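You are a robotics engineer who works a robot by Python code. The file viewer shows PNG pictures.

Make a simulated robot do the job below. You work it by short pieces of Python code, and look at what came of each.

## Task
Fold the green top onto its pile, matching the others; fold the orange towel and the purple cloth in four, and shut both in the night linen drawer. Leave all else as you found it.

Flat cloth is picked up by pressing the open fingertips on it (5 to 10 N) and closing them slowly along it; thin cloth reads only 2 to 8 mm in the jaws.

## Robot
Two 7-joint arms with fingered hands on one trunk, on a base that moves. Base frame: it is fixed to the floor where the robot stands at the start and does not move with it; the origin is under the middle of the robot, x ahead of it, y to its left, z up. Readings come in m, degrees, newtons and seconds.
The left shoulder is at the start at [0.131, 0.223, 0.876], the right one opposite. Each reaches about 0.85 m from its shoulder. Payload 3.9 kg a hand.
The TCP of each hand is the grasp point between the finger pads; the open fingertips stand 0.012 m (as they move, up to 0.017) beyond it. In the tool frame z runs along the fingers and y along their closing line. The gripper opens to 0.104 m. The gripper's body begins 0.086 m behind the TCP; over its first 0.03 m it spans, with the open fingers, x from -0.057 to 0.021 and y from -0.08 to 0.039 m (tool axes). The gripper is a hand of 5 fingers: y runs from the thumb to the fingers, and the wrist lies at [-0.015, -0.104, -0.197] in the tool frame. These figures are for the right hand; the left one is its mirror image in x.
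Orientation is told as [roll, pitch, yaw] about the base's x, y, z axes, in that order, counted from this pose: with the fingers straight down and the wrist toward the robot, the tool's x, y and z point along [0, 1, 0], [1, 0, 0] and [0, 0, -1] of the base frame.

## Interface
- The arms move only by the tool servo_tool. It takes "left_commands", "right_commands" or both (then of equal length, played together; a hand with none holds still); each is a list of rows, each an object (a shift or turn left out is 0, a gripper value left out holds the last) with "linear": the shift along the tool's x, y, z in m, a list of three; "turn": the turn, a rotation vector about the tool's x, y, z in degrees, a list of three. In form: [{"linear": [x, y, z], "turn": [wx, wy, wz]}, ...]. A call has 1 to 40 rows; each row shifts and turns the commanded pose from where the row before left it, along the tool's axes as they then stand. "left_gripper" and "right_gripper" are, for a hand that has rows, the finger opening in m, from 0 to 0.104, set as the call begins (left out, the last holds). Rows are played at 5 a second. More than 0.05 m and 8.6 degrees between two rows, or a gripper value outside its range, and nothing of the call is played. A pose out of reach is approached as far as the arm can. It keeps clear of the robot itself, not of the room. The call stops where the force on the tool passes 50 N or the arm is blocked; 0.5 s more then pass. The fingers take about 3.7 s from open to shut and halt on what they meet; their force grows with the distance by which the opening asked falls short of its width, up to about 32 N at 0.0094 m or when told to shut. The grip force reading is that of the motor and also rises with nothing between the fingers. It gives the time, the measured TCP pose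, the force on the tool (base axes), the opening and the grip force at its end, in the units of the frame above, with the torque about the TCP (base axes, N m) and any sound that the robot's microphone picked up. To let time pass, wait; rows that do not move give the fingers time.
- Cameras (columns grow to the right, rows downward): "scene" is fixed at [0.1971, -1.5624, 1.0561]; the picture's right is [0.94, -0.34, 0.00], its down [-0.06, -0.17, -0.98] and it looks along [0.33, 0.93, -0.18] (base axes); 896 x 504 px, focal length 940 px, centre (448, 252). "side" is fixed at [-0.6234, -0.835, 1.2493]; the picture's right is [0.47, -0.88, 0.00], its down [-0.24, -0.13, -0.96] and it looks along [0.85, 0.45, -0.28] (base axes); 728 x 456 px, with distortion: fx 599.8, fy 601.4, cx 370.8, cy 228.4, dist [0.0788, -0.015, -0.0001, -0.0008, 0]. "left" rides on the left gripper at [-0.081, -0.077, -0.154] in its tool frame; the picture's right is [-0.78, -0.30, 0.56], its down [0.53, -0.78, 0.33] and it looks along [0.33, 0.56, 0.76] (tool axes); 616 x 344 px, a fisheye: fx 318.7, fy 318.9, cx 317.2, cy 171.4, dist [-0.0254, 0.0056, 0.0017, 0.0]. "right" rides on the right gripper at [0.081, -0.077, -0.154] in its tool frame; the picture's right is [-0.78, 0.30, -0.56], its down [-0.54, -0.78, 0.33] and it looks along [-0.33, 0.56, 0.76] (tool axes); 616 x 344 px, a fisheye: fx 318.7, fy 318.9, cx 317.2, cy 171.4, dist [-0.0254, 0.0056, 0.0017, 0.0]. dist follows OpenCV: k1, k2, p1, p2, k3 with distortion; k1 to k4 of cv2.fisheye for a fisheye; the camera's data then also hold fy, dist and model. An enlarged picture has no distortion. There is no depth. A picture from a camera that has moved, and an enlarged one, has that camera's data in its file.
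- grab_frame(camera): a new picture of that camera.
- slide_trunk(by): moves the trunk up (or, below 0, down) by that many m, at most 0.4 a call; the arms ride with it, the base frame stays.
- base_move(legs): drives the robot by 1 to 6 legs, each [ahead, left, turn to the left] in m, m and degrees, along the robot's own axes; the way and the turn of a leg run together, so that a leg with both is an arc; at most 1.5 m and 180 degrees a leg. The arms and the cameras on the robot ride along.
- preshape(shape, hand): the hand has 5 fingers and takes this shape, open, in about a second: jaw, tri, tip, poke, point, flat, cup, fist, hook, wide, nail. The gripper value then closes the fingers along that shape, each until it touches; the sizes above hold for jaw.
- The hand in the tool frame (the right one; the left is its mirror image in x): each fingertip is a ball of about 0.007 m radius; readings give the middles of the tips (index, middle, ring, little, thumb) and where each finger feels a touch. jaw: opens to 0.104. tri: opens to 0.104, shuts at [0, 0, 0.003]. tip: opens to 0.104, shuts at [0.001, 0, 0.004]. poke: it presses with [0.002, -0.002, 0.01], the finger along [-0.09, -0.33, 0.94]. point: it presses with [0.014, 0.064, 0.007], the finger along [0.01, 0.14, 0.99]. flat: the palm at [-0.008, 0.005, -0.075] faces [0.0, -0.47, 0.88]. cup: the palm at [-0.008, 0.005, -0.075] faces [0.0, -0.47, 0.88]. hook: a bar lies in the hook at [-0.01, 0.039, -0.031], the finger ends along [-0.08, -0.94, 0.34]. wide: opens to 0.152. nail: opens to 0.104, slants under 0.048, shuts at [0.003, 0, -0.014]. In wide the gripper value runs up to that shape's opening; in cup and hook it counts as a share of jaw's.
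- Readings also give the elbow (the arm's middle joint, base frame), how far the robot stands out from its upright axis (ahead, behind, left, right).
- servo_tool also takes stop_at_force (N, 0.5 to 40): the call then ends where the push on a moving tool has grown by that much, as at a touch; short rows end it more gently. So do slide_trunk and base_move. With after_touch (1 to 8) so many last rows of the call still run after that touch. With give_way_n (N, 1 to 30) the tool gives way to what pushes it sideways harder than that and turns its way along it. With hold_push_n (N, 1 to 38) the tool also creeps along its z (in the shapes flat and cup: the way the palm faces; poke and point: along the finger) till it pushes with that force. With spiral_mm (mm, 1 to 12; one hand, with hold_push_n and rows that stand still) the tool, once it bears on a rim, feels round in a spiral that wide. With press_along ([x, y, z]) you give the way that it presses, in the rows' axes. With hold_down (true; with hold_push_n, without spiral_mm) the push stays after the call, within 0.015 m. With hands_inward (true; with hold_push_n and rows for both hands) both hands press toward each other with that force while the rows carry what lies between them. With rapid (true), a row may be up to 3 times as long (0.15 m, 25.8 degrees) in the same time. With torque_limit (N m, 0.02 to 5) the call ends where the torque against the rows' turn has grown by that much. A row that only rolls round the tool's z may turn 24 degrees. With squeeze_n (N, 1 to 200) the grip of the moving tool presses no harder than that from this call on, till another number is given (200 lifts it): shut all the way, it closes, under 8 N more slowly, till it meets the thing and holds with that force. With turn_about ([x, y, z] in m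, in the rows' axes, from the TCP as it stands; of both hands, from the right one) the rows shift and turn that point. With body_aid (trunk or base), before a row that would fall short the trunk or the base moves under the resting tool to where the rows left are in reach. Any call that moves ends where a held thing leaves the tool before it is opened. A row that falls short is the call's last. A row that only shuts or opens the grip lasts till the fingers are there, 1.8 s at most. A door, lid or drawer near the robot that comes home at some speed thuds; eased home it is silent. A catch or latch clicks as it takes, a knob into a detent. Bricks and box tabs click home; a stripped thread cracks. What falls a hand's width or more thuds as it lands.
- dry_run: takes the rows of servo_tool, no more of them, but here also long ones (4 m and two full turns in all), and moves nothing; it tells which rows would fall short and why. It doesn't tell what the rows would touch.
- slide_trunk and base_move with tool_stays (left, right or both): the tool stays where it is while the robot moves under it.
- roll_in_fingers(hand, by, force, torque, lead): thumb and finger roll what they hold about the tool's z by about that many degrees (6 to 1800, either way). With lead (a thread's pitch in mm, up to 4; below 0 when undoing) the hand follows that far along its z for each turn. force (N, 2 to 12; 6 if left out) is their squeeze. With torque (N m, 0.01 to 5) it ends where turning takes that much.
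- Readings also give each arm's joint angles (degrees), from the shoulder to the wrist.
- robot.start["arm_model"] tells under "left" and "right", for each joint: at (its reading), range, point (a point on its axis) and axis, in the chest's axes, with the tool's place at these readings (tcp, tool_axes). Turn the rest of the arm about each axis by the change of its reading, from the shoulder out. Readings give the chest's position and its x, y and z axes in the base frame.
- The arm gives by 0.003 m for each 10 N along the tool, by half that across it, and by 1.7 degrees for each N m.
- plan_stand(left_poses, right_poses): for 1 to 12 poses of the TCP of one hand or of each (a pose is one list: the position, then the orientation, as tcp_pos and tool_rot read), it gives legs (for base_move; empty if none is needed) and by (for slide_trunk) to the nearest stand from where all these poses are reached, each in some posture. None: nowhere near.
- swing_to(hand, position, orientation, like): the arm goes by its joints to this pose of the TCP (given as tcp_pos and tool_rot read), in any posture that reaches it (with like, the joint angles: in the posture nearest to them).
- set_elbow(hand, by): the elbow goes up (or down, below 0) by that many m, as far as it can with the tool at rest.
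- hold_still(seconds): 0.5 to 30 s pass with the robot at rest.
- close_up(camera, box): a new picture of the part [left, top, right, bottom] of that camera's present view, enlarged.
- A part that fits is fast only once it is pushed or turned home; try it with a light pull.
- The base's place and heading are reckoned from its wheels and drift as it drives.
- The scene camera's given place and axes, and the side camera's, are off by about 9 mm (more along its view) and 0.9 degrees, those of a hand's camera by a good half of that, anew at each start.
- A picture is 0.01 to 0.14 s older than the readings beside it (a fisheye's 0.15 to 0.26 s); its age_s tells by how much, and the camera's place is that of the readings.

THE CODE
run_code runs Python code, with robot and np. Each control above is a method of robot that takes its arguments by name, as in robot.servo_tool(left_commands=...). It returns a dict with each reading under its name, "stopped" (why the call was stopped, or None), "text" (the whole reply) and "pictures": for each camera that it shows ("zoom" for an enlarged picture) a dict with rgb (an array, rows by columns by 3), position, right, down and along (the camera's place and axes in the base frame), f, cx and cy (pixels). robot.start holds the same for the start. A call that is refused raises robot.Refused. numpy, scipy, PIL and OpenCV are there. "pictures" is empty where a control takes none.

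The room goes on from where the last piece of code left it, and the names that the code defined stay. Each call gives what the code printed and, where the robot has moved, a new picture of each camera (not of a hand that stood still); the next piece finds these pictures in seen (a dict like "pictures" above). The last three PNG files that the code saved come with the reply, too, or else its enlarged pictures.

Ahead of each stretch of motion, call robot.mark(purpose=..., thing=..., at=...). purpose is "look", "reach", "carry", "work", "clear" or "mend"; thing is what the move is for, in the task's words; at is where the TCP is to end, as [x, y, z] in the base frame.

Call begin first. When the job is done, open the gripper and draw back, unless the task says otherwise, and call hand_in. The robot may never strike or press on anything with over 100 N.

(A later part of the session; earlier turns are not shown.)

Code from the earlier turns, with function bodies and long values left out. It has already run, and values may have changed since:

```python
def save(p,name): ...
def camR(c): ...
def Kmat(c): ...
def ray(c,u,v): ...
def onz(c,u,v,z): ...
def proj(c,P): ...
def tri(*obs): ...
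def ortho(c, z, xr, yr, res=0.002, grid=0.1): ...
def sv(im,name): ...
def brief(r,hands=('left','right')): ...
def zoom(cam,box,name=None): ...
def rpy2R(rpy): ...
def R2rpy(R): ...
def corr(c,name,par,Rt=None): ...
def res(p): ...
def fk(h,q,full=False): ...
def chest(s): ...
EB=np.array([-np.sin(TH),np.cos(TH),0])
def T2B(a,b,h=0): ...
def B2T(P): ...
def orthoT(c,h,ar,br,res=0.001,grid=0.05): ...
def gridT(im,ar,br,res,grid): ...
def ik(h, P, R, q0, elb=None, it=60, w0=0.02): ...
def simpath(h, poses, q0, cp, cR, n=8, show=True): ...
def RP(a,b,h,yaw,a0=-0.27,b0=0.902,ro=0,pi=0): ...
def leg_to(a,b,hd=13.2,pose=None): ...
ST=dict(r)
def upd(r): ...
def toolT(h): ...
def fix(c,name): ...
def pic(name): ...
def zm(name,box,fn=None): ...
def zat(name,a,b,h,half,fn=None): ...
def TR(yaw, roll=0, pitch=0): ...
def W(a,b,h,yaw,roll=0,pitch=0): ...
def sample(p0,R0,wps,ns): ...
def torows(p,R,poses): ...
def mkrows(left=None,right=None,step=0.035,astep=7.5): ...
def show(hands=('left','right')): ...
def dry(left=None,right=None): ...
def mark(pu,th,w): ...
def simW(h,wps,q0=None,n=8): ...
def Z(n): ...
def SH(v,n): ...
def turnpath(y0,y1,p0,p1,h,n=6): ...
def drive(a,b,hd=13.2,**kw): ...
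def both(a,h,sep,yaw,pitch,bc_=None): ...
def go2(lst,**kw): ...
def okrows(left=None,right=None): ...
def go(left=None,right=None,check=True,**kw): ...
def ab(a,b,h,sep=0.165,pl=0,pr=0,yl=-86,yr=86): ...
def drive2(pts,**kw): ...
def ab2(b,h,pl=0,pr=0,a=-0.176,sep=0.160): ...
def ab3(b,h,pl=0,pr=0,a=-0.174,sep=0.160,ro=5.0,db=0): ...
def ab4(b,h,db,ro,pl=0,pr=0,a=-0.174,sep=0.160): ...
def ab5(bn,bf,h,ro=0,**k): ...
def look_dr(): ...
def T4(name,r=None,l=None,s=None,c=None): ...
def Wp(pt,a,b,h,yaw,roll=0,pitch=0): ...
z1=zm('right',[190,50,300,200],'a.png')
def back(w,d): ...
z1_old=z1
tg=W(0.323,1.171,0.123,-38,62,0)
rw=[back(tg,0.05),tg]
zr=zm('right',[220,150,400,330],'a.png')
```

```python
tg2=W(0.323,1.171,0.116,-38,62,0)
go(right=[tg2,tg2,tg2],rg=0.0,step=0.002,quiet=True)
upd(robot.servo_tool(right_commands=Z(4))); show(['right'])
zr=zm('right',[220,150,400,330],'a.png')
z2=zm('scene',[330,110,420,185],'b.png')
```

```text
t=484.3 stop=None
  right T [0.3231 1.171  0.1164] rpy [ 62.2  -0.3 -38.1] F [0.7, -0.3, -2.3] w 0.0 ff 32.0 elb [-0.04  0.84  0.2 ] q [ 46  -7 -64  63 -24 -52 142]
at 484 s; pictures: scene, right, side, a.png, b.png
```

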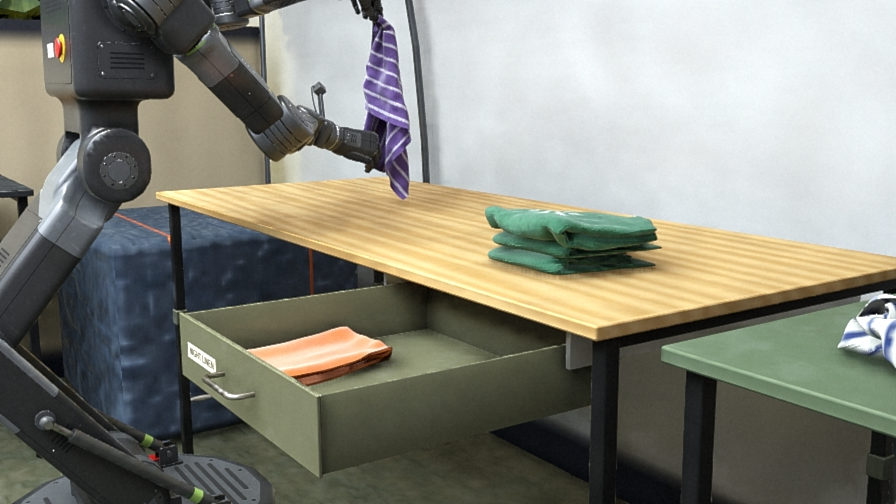

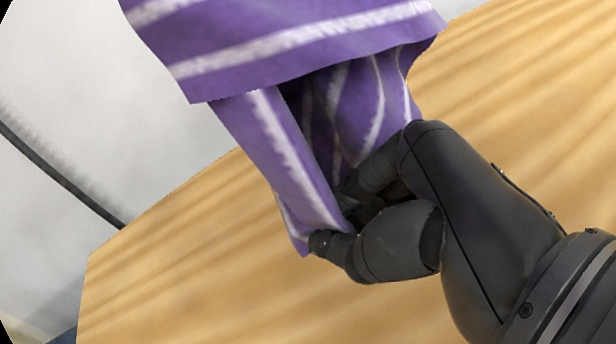

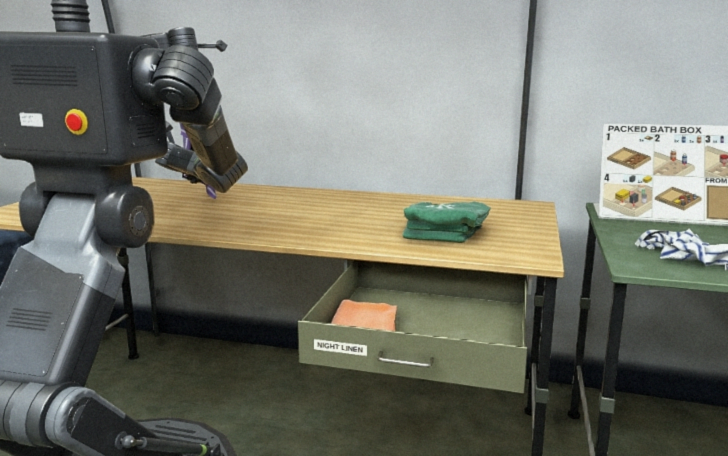

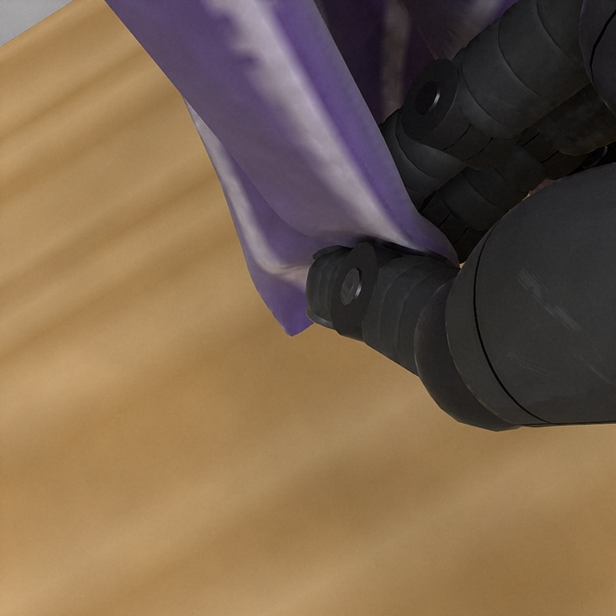

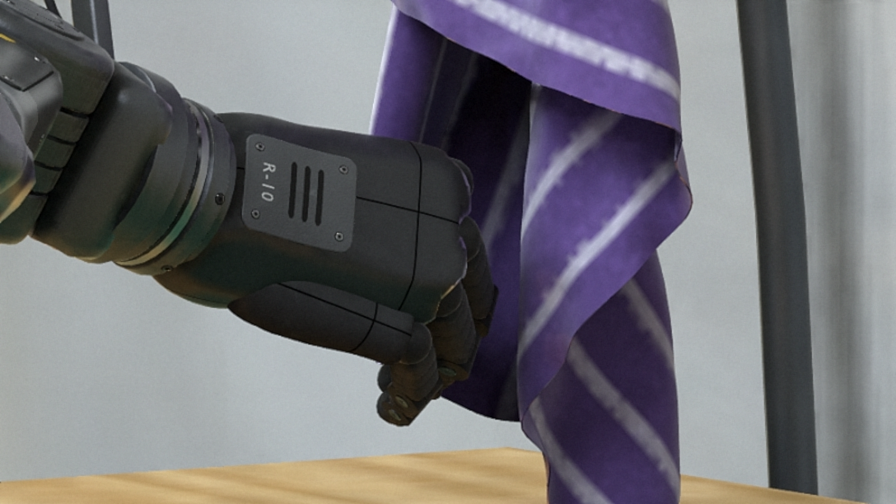

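```python
lw=[W(0.385,1.12,0.44,26,0,-48),W(0.43,1.12,0.43,10,0,-48),W(0.41,1.17,0.41,-15,10,-40),W(0.33,1.19,0.385,-45,25,-25),W(0.28,1.165,0.375,-60,32,-14)]
rw=[W(0.265,1.175,0.17,-20,56,-5),W(0.215,1.135,0.24,-8,48,-12),W(0.195,1.02,0.30,0,36,-22),W(0.25,0.905,0.36,5,22,-32),W(0.28,0.865,0.375,5,15,-35)]
for l,r_ in zip(lw,rw): print(round(np.linalg.norm(l[0]-r_[0]),3))
_=simW('left',lw);_=simW('right',rw)
ok=okrows(lw,rw); print(ok)
if ok:
    mark('work','purple cloth',rw[-1])
    go(left=lw,right=rw,step=0.024)
    upd(robot.hold_still(seconds=1.0))
    zc=zat('scene',0.28,1.02,0.2,0.45,'a.png')
    zs=zat('side',0.28,1.02,0.2,0.4,'b.png')
```

```text
0.301
0.287
0.284
0.297
0.3
left [0.38 1.12 0.44] q [ 97  17 -86  83  10 -92  84] err 0.000 0.0 elb [0.04 1.3  0.46] wr [0.18 1.04 0.49]
left [0.43 1.12 0.43] q [ 94  23 -84  80  10 -68  79] err 0.000 0.0 elb [0.03 1.34 0.44] wr [0.21 1.1  0.48]
left [0.41 1.17 0.41] q [ 95  39 -84  87  29 -47  57] err 0.000 0.0 elb [-0.01  1.42  0.45] wr [0.21 1.2  0.49]
left [0.33 1.19 0.38] q [103  51 -91  98  62 -39  16] err 0.000 0.0 elb [-0.06  1.47  0.47] wr [0.16 1.26 0.51]
left [0.28 1.16 0.38] q [104  52 -90 105  72 -45  -3] err 0.000 0.0 elb [-0.06  1.47  0.47] wr [0.13 1.24 0.52]
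right [0.26 1.18 0.17] q [ 46   2 -63  85  -5 -53 114] err 0.000 0.0 elb [-0.03  0.79  0.2 ] wr [0.1  1.05 0.26]
right [0.21 1.13 0.24] q [ 52  13 -63 105   9 -63  99] err 0.000 0.0 elb [-0.02  0.73  0.23] wr [0.07 1.   0.34]
right [0.19 1.02 0.3 ] q [ 59  32 -59 123  22 -67  86] err 0.000 0.0 elb [-0.02  0.62  0.28] wr [0.04 0.89 0.4 ]
right [0.25 0.9  0.36] q [ 68  48 -56 120  34 -58  69] err 0.000 0.0 elb [-0.05  0.55  0.35] wr [0.08 0.8  0.46]
right [0.28 0.86 0.38] q [ 71  49 -57 116  33 -58  63] err 0.000 0.0 elb [-0.06  0.54  0.36] wr [0.09 0.78 0.47]
True
t=489.5 stop=None
  left T [0.2794 1.1624 0.3759] rpy [ 32.1 -14.2 -60.2] F [0.7, -4.3, 0.9] w 0.0 ff 31.8 elb [-0.07  1.47  0.5 ] q [ 112   52 -100  106   73  -40    0]
  right T [0.2795 0.8664 0.3762] rpy [ 14.9 -34.7   4.8] F [-0.1, 4.1, -2.5] w 0.0 ff 32.1 elb [-0.06  0.53  0.4 ] q [ 82  52 -70 116  33 -55  71]
at 491 s; pictures: scene, right, left, side, a.png, b.png
```

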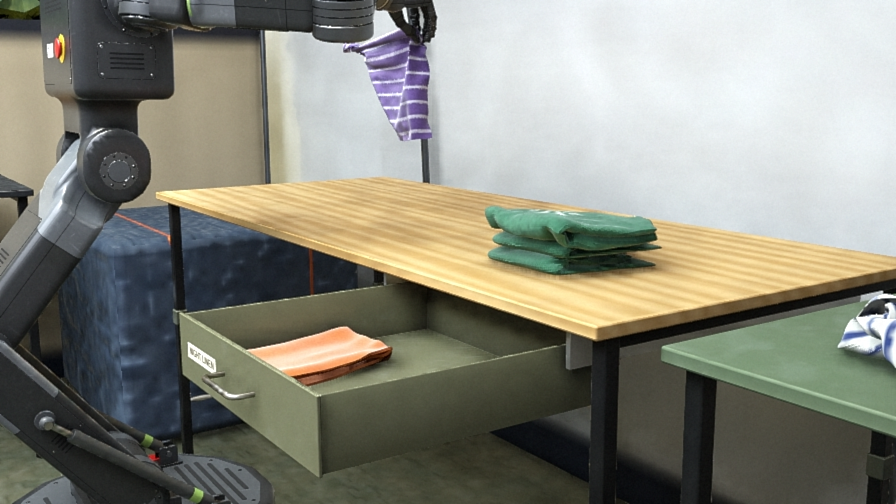

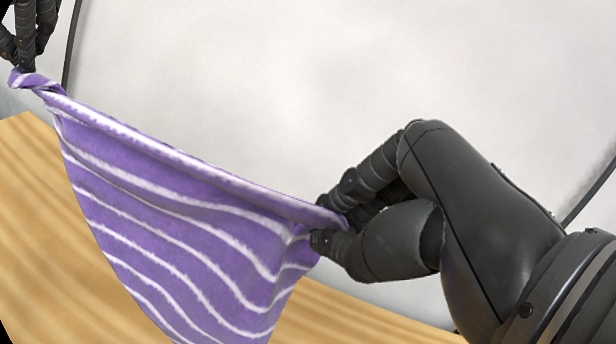

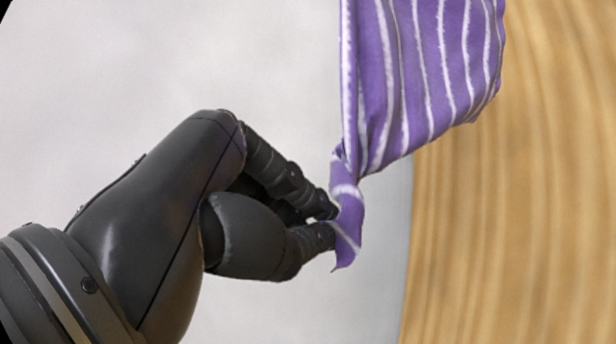

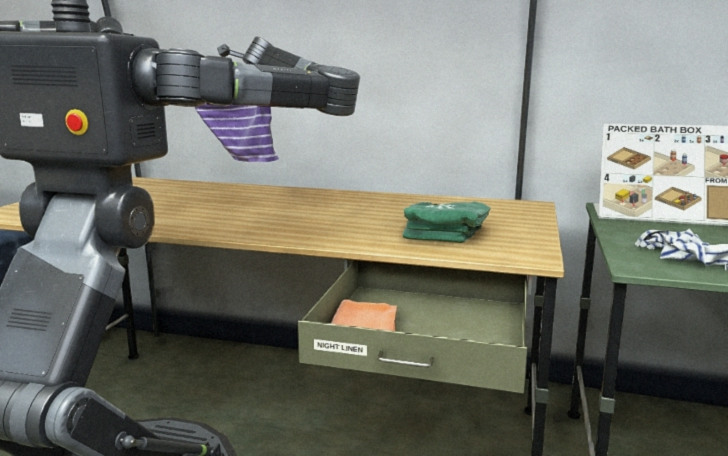

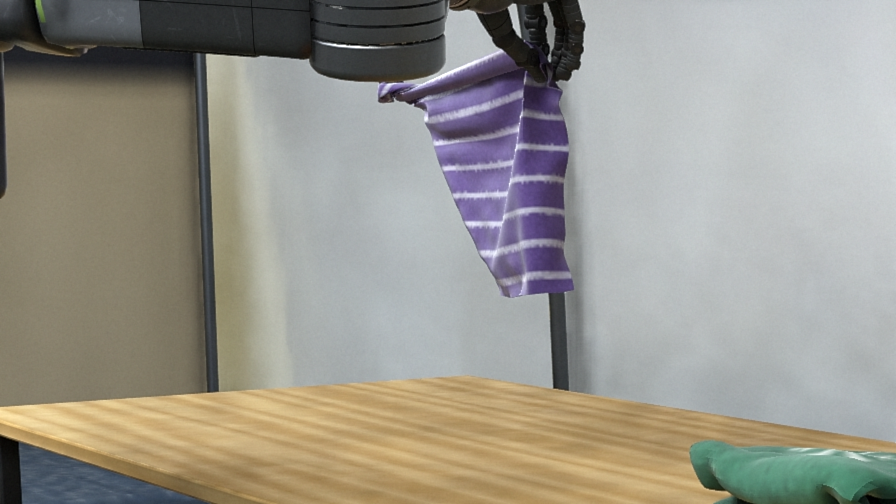

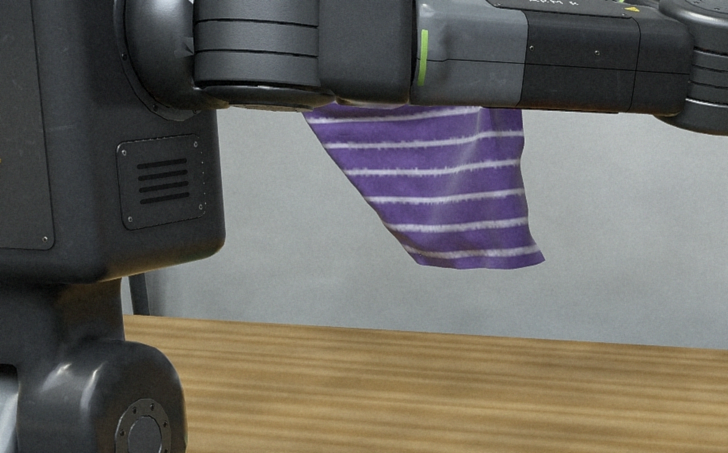

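```python
z1=zm('left',[300,120,420,290],'a.png')
z2=zm('right',[0,40,110,150],'b.png')
z3=zm('scene',[335,20,445,145],'c.png')
```

```text
at 491 s; pictures: a.png, b.png, c.png
```

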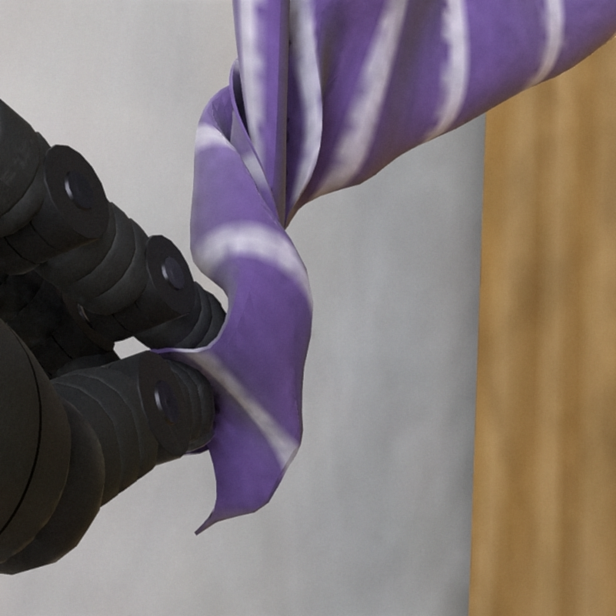

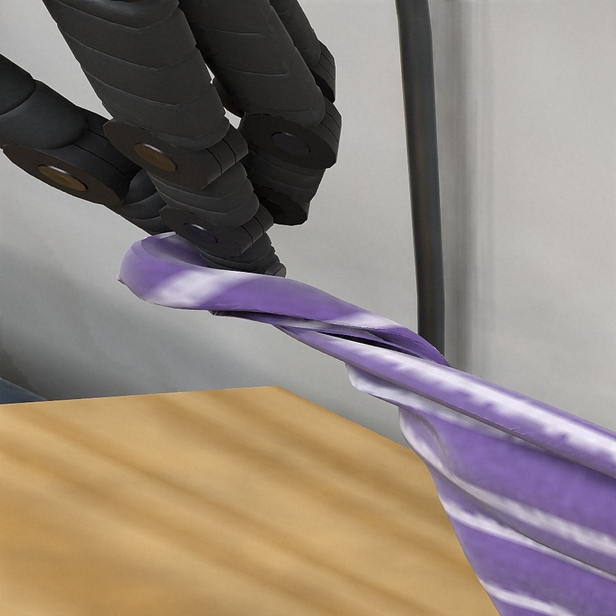

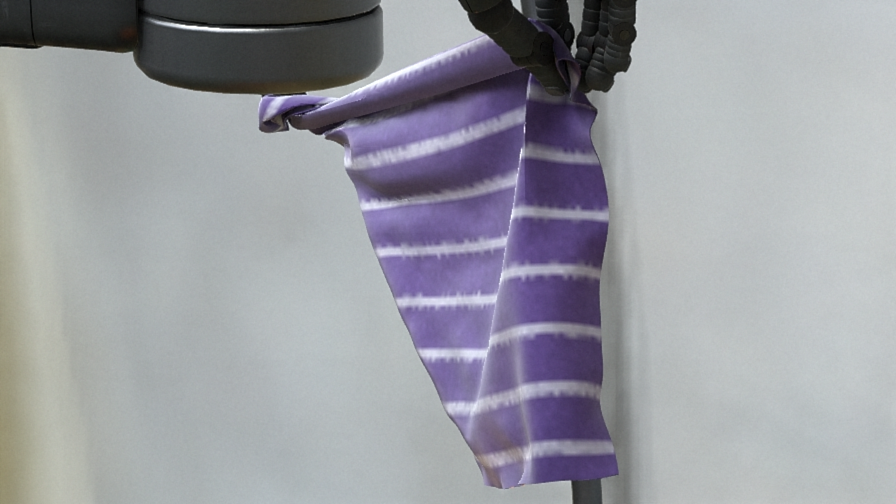

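```python
print(B2T(np.array(ST['chest position'])))
cs=pic('scene')
def onb(c,u,v,b):
    o,d=ray(c,u,v); t=(b-B2T(o)[1])/np.dot(d,EB if len(EB)==3 else np.r_[EB,0]); return B2T(o+d*t)
for uv in((151,165),(140,205),(173,95)): print(uv,onb(cs,*uv,0.87),onb(cs,*uv,1.0))
def pair(a,b,h,phi,sep=0.29):
    return (a+sep*np.cos(np.radians(phi)),b+sep*np.sin(np.radians(phi)),h),(a,b,h)
for a0 in(0.16,0.13,0.10):
    l,r_=pair(a0,0.80,0.27,98)
    _=simW('left',[W(*l,-65,15,-5)]);_=simW('right',[W(*r_,15,5,-8)])
# the later side-edge pinch, with the base at b=0.80 (i.e. shifted by +0.2 here)
_=simW('left',[W(0.34,1.07,0.016,-80,8,0),W(0.30,0.85,0.39,-85,8,-15)]);_=simW('right',[W(0.09,1.03,0.016,95,0,0),W(0.05,0.85,0.39,90,0,-25)])
```

```text
[-0.3117  1.0004  0.4263]
(151, 165) [-0.2577  0.87    0.1403] [-0.2197  1.      0.1292]
(140, 205) [-0.2809  0.87    0.0712] [-0.2446  1.      0.0546]
(173, 95) [-0.2122  0.87    0.2614] [-0.1707  1.      0.2597]
left [0.12 1.09 0.27] q [102  51 -96 128  72 -50  16] err 0.000 0.0 elb [-0.06  1.47  0.46] wr [0.04 1.18 0.45]
right [0.16 0.8  0.27] q [ 83  67 -75 127  61 -63  52] err 0.000 0.0 elb [-0.13  0.49  0.41] wr [0.04 0.74 0.45]
left [0.09 1.09 0.27] q [102  53 -96 134  69 -52  21] err 0.000 0.0 elb [-0.07  1.48  0.46] wr [0.01 1.18 0.45]
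right [0.13 0.8  0.27] q [ 82  70 -75 133  61 -64  55] err 0.000 0.0 elb [-0.14  0.48  0.41] wr [0.01 0.74 0.45]
left [0.06 1.09 0.27] q [103  54 -95 140  66 -54  26] err 0.000 0.0 elb [-0.07  1.48  0.46] wr [-0.02  1.18  0.45]
right [0.1  0.8  0.27] q [ 82  73 -74 139  60 -65  57] err 0.000 0.0 elb [-0.16  0.47  0.41] wr [-0.02  0.74  0.45]
left [0.34 1.07 0.02] q [ 70   7 -84  25 114 -53 -82] err 0.000 0.0 elb [0.03 1.24 0.31] wr [0.31 1.17 0.21]
left [0.3  0.85 0.39] q [ 98  -4 -72  39 111 -63 -47] err 0.000 0.0 elb [0.05 1.18 0.47] wr [0.27 1.   0.55]
right [0.09 1.03 0.02] q [  75   24 -107   92   95  -35  -35] err 0.000 0.0 elb [0.02 0.67 0.33] wr [0.11 0.93 0.21]
right [0.05 0.85 0.39] q [ 88  70 -67 116 141 -63 -47] err 0.000 0.0 elb [-0.15  0.48  0.43] wr [0.06 0.67 0.52]
at 491 s; pictures: none, as the robot has not moved
```

```python
AH=[(0.19,0.33),(0.135,0.285),(0.135,0.255),(0.19,0.215),(0.385,0.055),(0.412,0.027)]
lo=[(-60,25,-12),(-60,18,-8),(-60,16,-8),(-58,18,-8),(-52,24,-14),(-50,24,-14)]
ro=[(8,12,-22),(10,8,-10),(10,6,-8),(8,4,-6),(3,0,-2),(2,0,0)]
lw=[W(a-0.01,1.150,h+(0.015 if h<0.06 else 0),*o) for (a,h),o in zip(AH,lo)]
rw=[W(a,0.863,h,*o) for (a,h),o in zip(AH,ro)]
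mark('mend','purple cloth',rw[-1])
go(left=lw,right=rw,step=0.02)
cr=pic('right'); cl=pic('left')
zc=zat('scene',0.28,1.0,0.02,0.25,'a.png')
zs=zat('side',0.28,0.95,0.02,0.22,'b.png')
zr=zm('right',[220,150,400,330],'c.png')
```

```text
t=498.5 stop=None
  left T [0.4031 1.1529 0.0412] rpy [ 24.1 -14.  -49.7] F [0.0, -0.7, 0.4] w 0.0 ff 32.2 elb [0.02 1.34 0.34] q [  77   25 -110   56   52   -7   16]
  right T [0.4126 0.864  0.0273] rpy [-0.2 -0.2  2.2] F [-0.1, 0.2, 0.0] w 0.0 ff 31.7 elb [0.03 0.74 0.31] q [ 70  10 -82  33  55 -41  33]
at 499 s; pictures: scene, right, left, side, a.png, b.png, c.png
```

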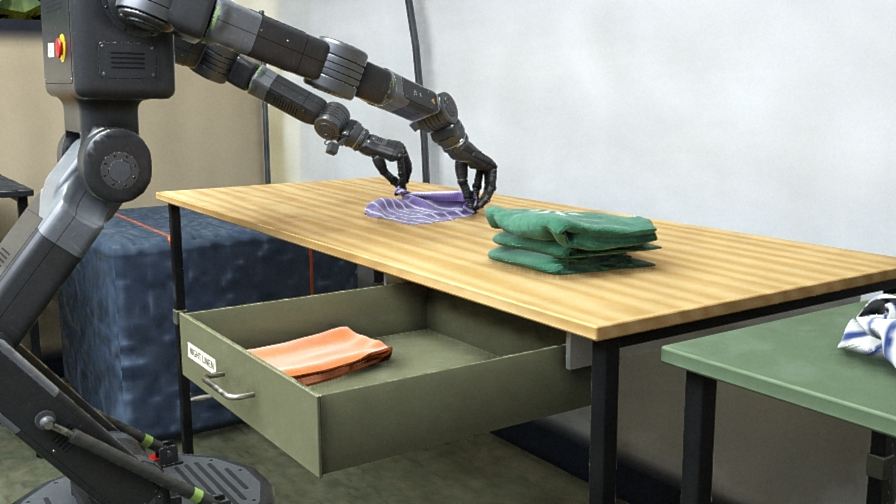

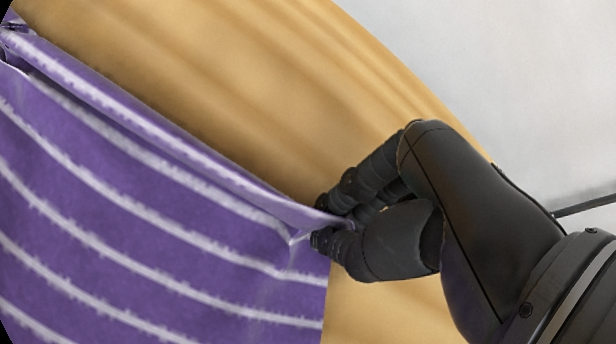

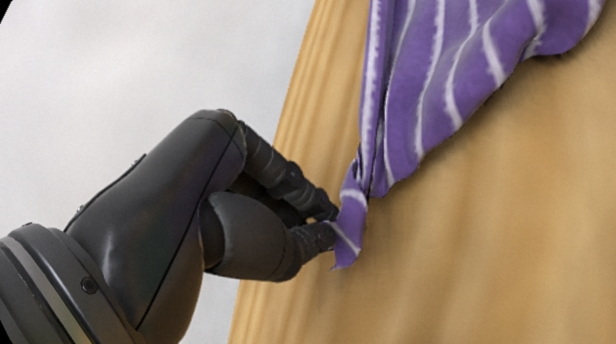

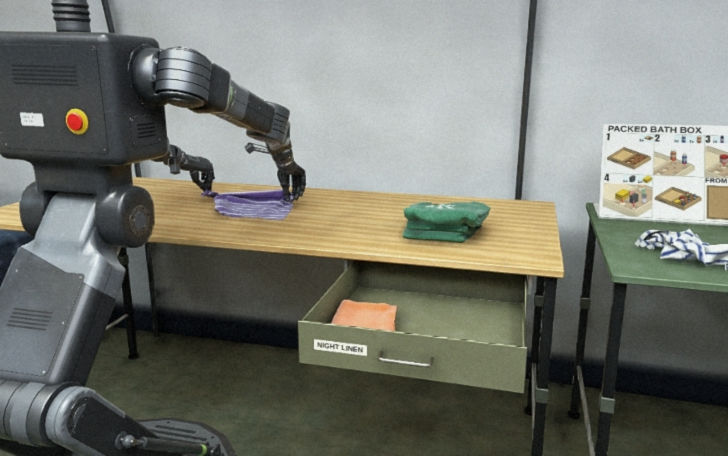

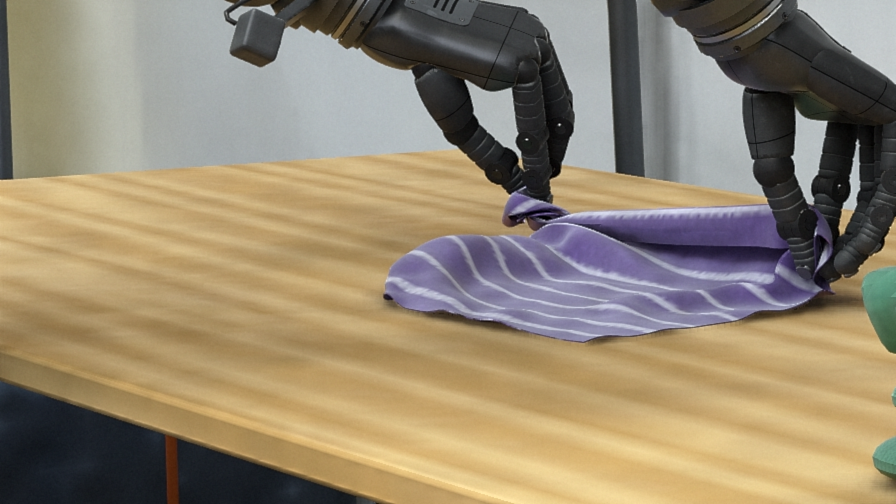

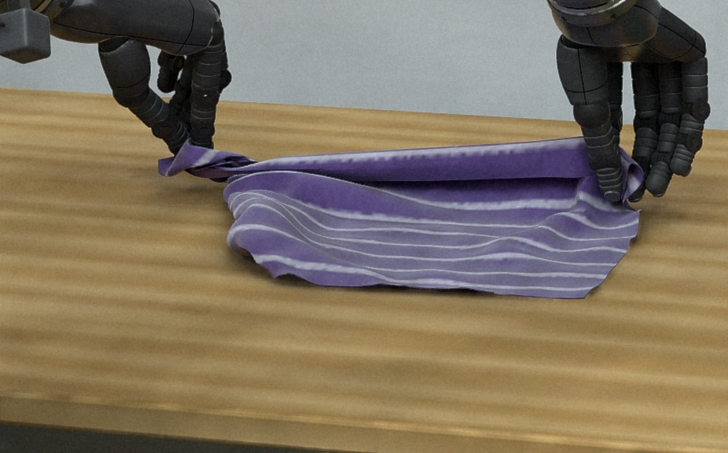

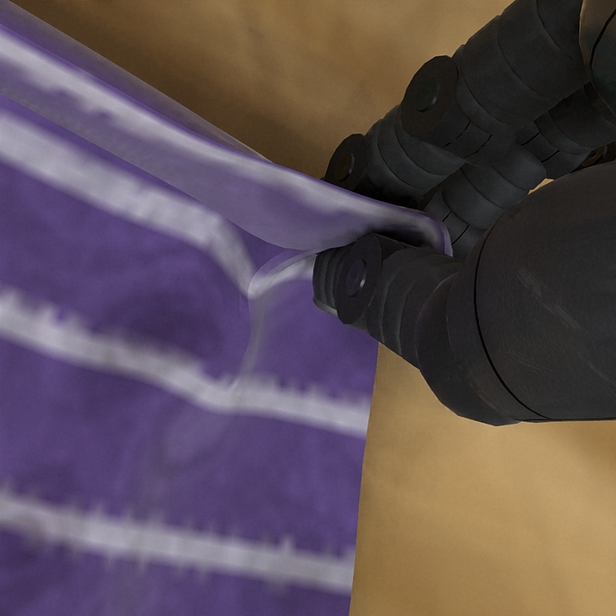

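```python
mark('clear','purple cloth',W(0.38,0.86,0.13,0))
go(left=[W(0.405,1.158,0.046,-50,24,-14)]*1,right=[W(0.422,0.863,0.03,2,0,-4)],lg=0.05,rg=0.05,step=0.001,quiet=True)
go(left=[W(0.395,1.16,0.10,-52,22,-12),W(0.36,1.12,0.15,-62,14,-6)],right=[W(0.415,0.863,0.09,4,0,-6),W(0.33,0.83,0.15,35,0,-4)],step=0.028)
cr=pic('right'); cl=pic('left')
sv(np.hstack([orthoT(cl,0.004,(0.06,0.54),(0.76,1.26),0.001),orthoT(cr,0.004,(0.06,0.54),(0.76,1.26),0.001)]),'c.png')
zc=zat('scene',0.3,1.0,0.02,0.25,'a.png')
zs=zat('side',0.3,0.97,0.02,0.22,'b.png')
```

```text
t=503.7 stop=None
  left T [0.3589 1.1194 0.1501] rpy [ 14.1  -6.  -62. ] F [-0.4, -0.4, 0.3] w 0.0498 ff 0.1 elb [0.03 1.31 0.5 ] q [ 108   17 -147   66    7   18   93]
  right T [0.3294 0.8298 0.1511] rpy [-0.  -3.9 35.2] F [0.2, 0.2, -0.5] w 0.0505 ff 0.1 elb [-0.01  0.58  0.37] q [ 77  40 -83  77  78 -45   2]
at 504 s; pictures: scene, right, left, side, c.png, a.png, b.png
```

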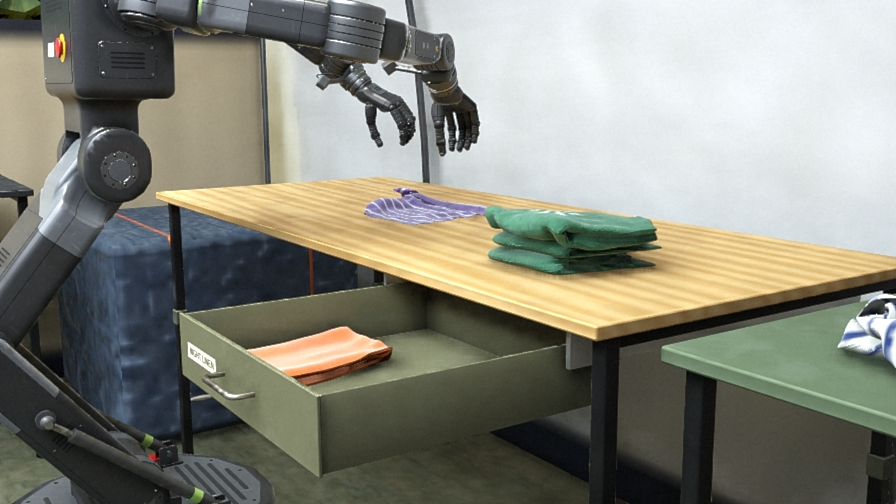

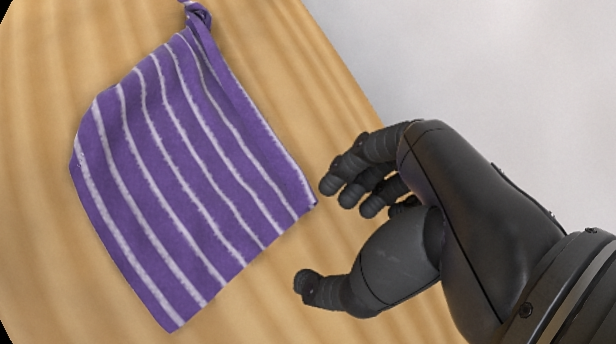

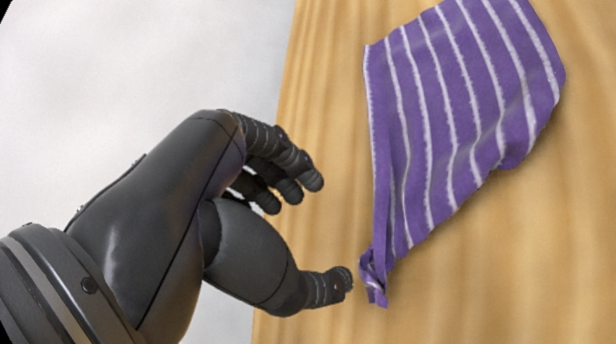

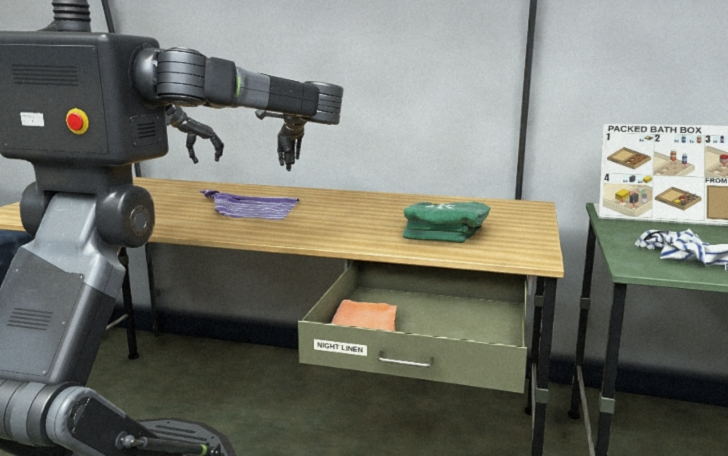

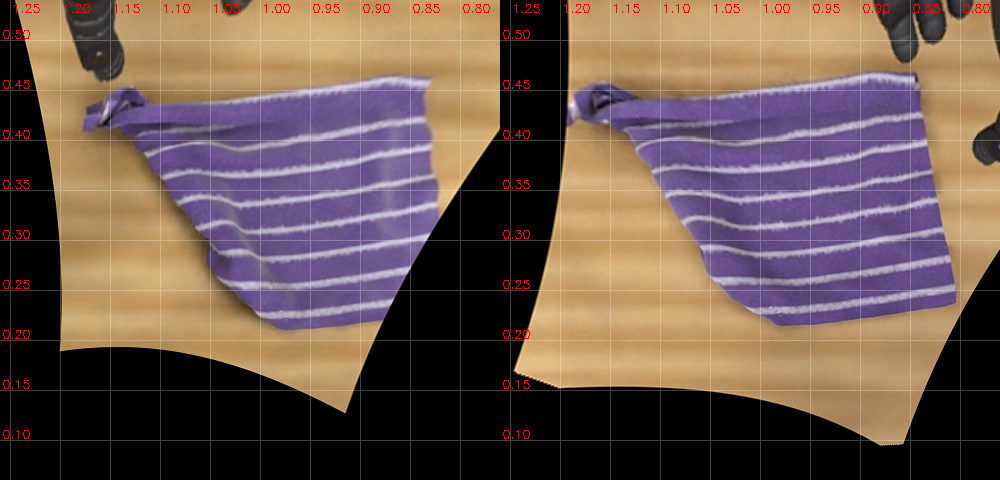

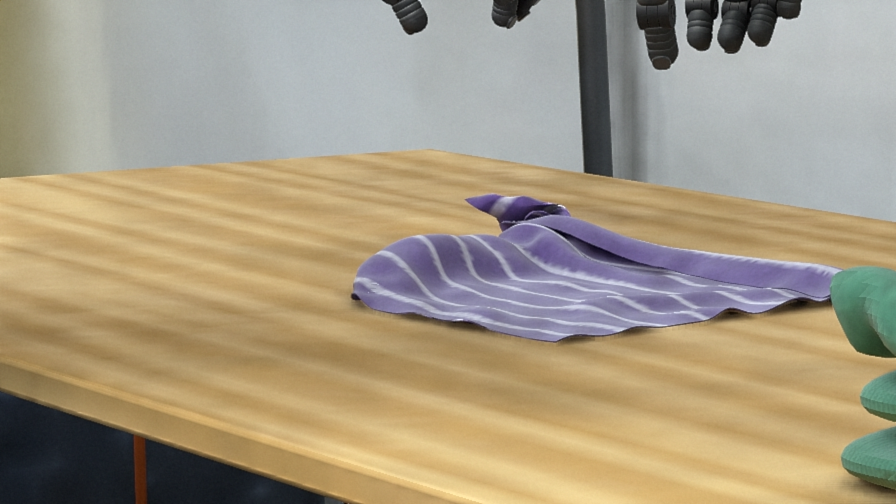

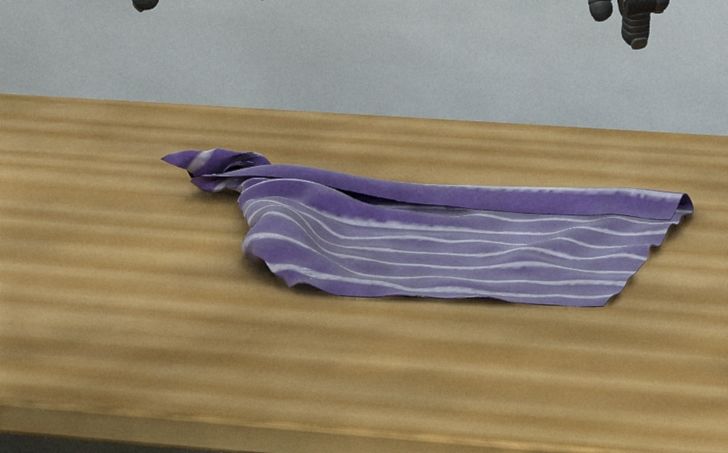

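```python
mark('mend','purple cloth',W(0.41,0.875,0.02,0))
upd(robot.set_elbow(hand='left',by=-0.13)); show(['left'])
drive(-0.165,0.86)
lw=[W(0.485,1.04,0.15,-66,12,-4),W(0.48,1.10,0.15,-70,10,-2)]
rw=[W(0.42,0.80,0.12,20,0,-4),W(0.40,0.875,0.075,8,0,-4)]
go(left=lw,right=rw,rg=0.012,step=0.028)
cr=pic('right'); cl=pic('left')
zr=zat('right',0.44,0.88,0.0,0.10,'a.png')
sv(np.hstack([orthoT(cl,0.004,(0.30,0.54),(0.78,1.02),0.0005,0.02),orthoT(cr,0.004,(0.30,0.54),(0.78,1.02),0.0005,0.02)]),'c.png')
```

```text
t=506.1 stop=None
  left T [0.3591 1.1197 0.1507] rpy [ 14.1  -5.9 -62. ] F [-0.1, -0.5, 0.0] w 0.0498 ff 0.0 elb [0.01 1.37 0.37] q [ 80  30 -87  66 -86  40 144]
base [-0.1644  0.857 ] 13.6 None
t=511.2 stop=None
  left T [0.4809 1.1018 0.1496] rpy [  9.8  -2.2 -69.8] F [0.0, -0.4, 0.0] w 0.0498 ff 0.0 elb [0.12 1.25 0.37] q [ 78  34 -78  49 -70  59 111]
  right T [0.3998 0.8766 0.075 ] rpy [ 0.1 -4.1  8. ] F [0.3, 0.0, -0.2] w 0.0102 ff 0.1 elb [0.15 0.57 0.31] q [ 69  14 -88  81  31 -65  71]
at 511 s; pictures: scene, right, left, side, a.png, c.png
```

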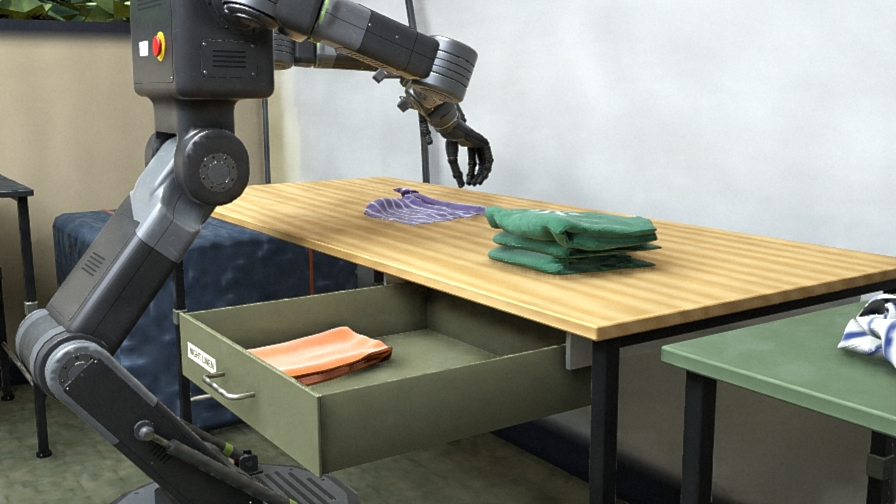

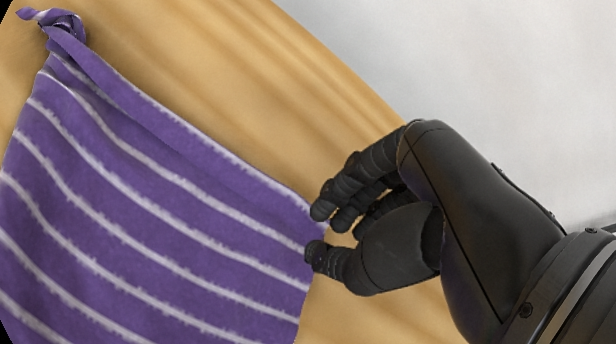

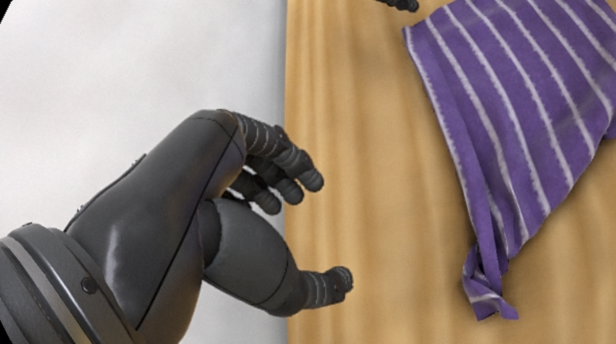

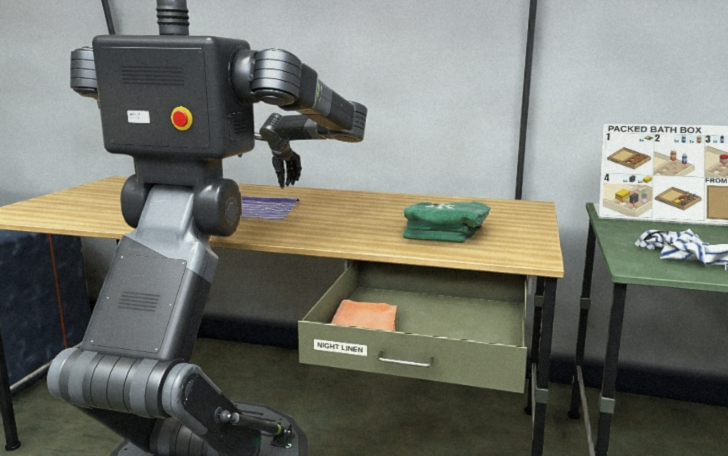

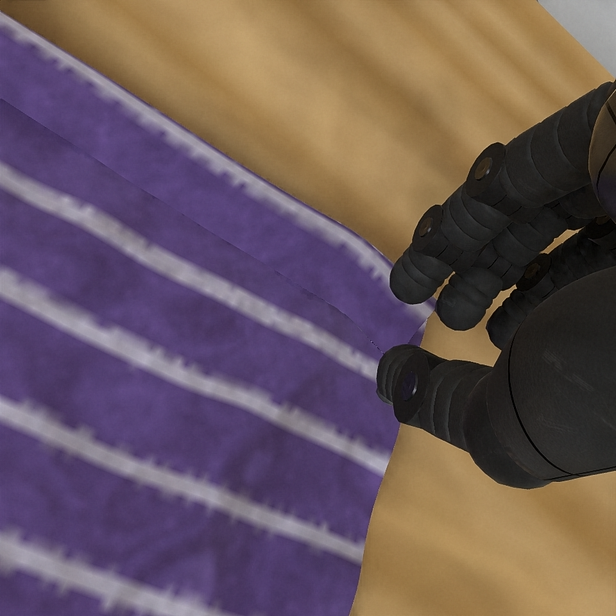

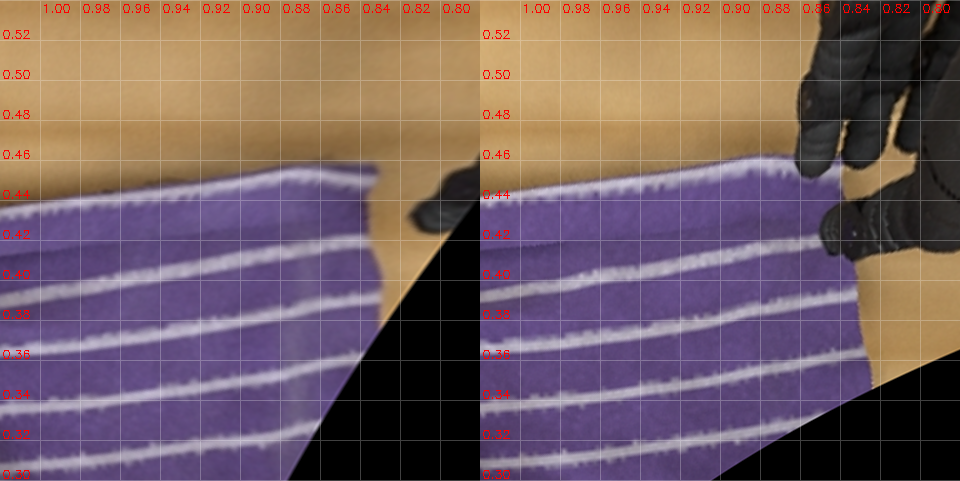

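```python
go(right=[W(0.398,0.871,0.024,8,0,-3.5)],step=0.018,quiet=True)
upd(robot.servo_tool(right_commands=Z(6),hold_push_n=3)); show(['right'])
p,R=toolT('right'); d=R[:,1].copy(); d[2]=0; d/=np.linalg.norm(d)
upd(robot.servo_tool(right_commands=SH(R.T@(0.047*d),17)+Z(1),right_gripper=0.104,hold_push_n=3)); show(['right'])
zr=zat('right',0.45,0.88,0.0,0.10,'a.png')
zs=zat('side',0.43,0.9,0.02,0.12,'b.png')
cl=pic('left'); sv(orthoT(cl,0.004,(0.30,0.54),(0.78,1.2),0.0006,0.02),'c.png')
```

```text
t=514.3 stop=None
  right T [0.3992 0.8695 0.0165] rpy [-0.1 -3.2  8.1] F [-0.2, 0.1, 0.3] w 0.0102 ff 0.1 elb [0.14 0.58 0.28] q [ 64  13 -89  75  27 -59  71]
t=518.1 stop=None
  right T [0.446  0.8761 0.015 ] rpy [-0.1 -3.   8.1] F [-1.0, -0.4, 2.2] w 0.1006 ff 0.1 elb [0.15 0.62 0.28] q [ 65   7 -87  59  32 -53  62]
at 518 s; pictures: scene, right, side, a.png, b.png, c.png
```

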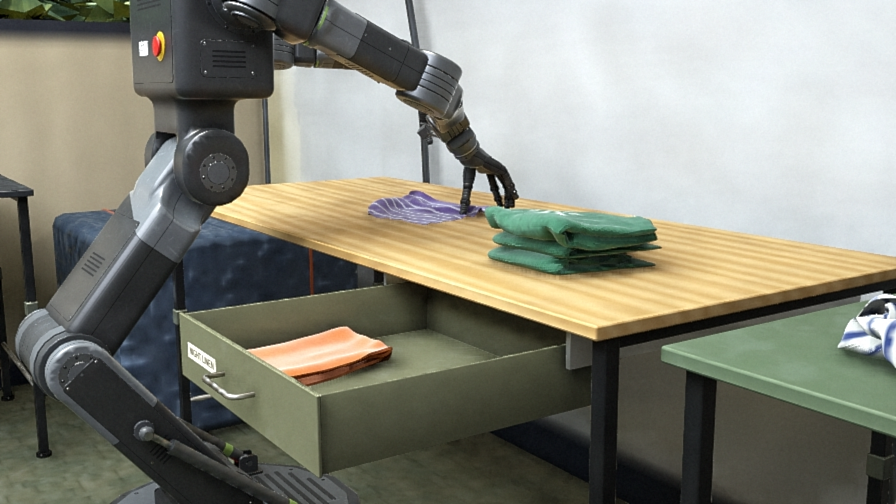

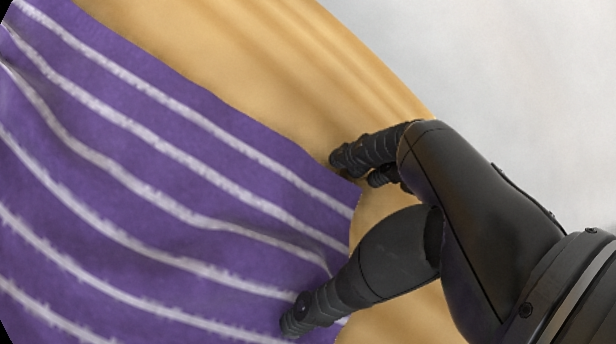

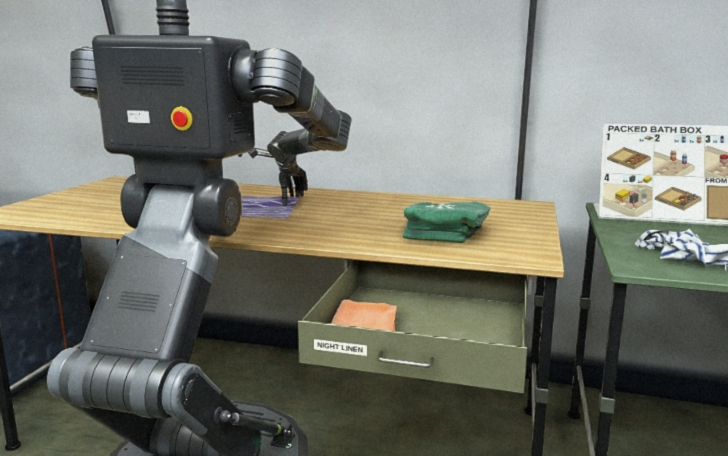

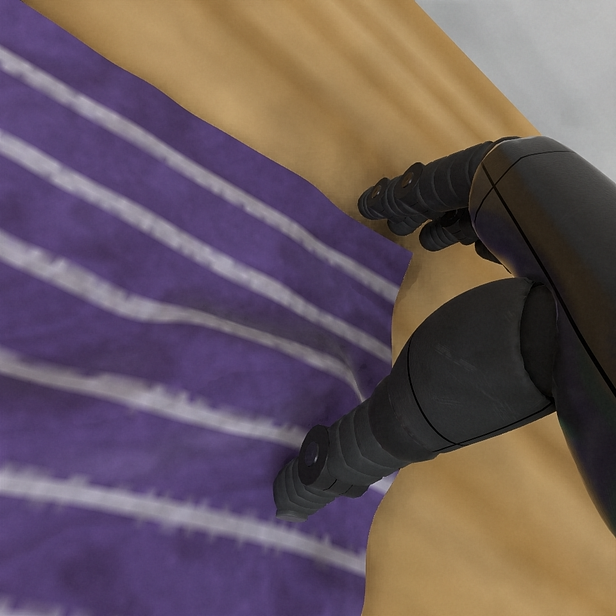

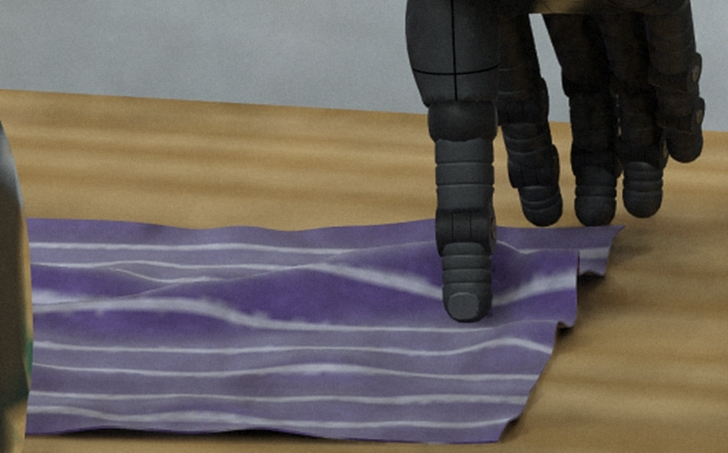

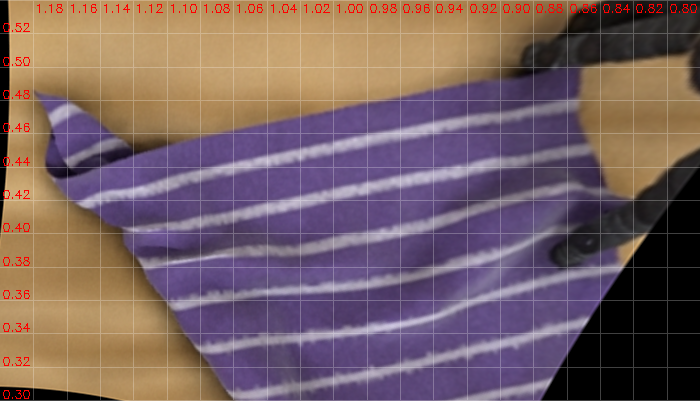

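```python
show()
print(B2T(np.r_[ST['robot x, y, heading'][:2],0]),ST['robot x, y, heading'][2])
cl=pic('left'); cr=pic('right')
sv(orthoT(cl,0.003,(0.18,0.56),(0.76,1.22),0.0006,0.02),'a.png')
q0=[78,34,-78,49,110,-59,-69]
_=simW('left',[W(0.48,1.10,0.15,-70,10,-2),W(0.47,0.87,0.08,-80,5,0),W(0.468,0.852,0.016,-80,5,0),W(0.42,0.80,0.39,-85,8,-10)],q0=q0)
_=simW('right',[W(0.42,0.86,0.07,20,0,-3),W(0.30,0.82,0.09,75,0,0),W(0.265,0.82,0.016,98,0,0),W(0.21,0.80,0.39,90,0,-20)])
```

```text
t=518.1 stop=None
  left T [0.4806 1.1015 0.1499] rpy [  9.9  -2.2 -69.8] F [0.0, -0.5, 0.1] w 0.0498 ff 0.1 elb [0.12 1.25 0.37] q [ 78  34 -78  49 -70  59 111]
  right T [0.446  0.8761 0.015 ] rpy [-0.1 -3.   8.1] F [-1.0, -0.4, 2.2] w 0.1006 ff 0.1 elb [0.15 0.62 0.28] q [ 65   7 -87  59  32 -53  62]
[-0.1645  0.857  -0.7767] 13.6
left [0.48 1.1  0.15] q [ 76  33 -72  49 105 -61 -68] err 0.000 0.0 elb [0.13 1.25 0.36] wr [0.42 1.2  0.34]
left [0.47 0.87 0.08] q [ 74  -1 -72  20 101 -60 -73] err 0.000 0.0 elb [0.16 1.06 0.34] wr [0.45 0.97 0.28]
left [0.47 0.85 0.02] q [ 67  -4 -66  17  94 -56 -77] err 0.020 0.2 elb [0.15 1.04 0.3 ] wr [0.43 0.95 0.21]
left [0.42 0.8  0.39] q [ 93   7 -60  53  98 -74 -43] err 0.000 0.0 elb [0.18 1.11 0.45] wr [0.4  0.94 0.57]
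right [0.42 0.86 0.07] q [ 68  17 -84  76  39 -54  50] err 0.000 0.0 elb [0.15 0.56 0.3 ] wr [0.32 0.81 0.26]
right [0.3  0.82 0.09] q [ 71  35 -87  93  86 -47 -22] err 0.000 0.0 elb [0.12 0.47 0.33] wr [0.29 0.72 0.29]
right [0.27 0.82 0.02] q [ 61  30 -84  83  97 -54 -57] err 0.000 0.0 elb [0.11 0.49 0.28] wr [0.29 0.72 0.21]
right [0.21 0.8  0.39] q [ 83  49 -58 111 120 -65 -28] err 0.000 0.0 elb [0.08 0.4  0.4 ] wr [0.22 0.63 0.54]
at 518 s; pictures: a.png
```

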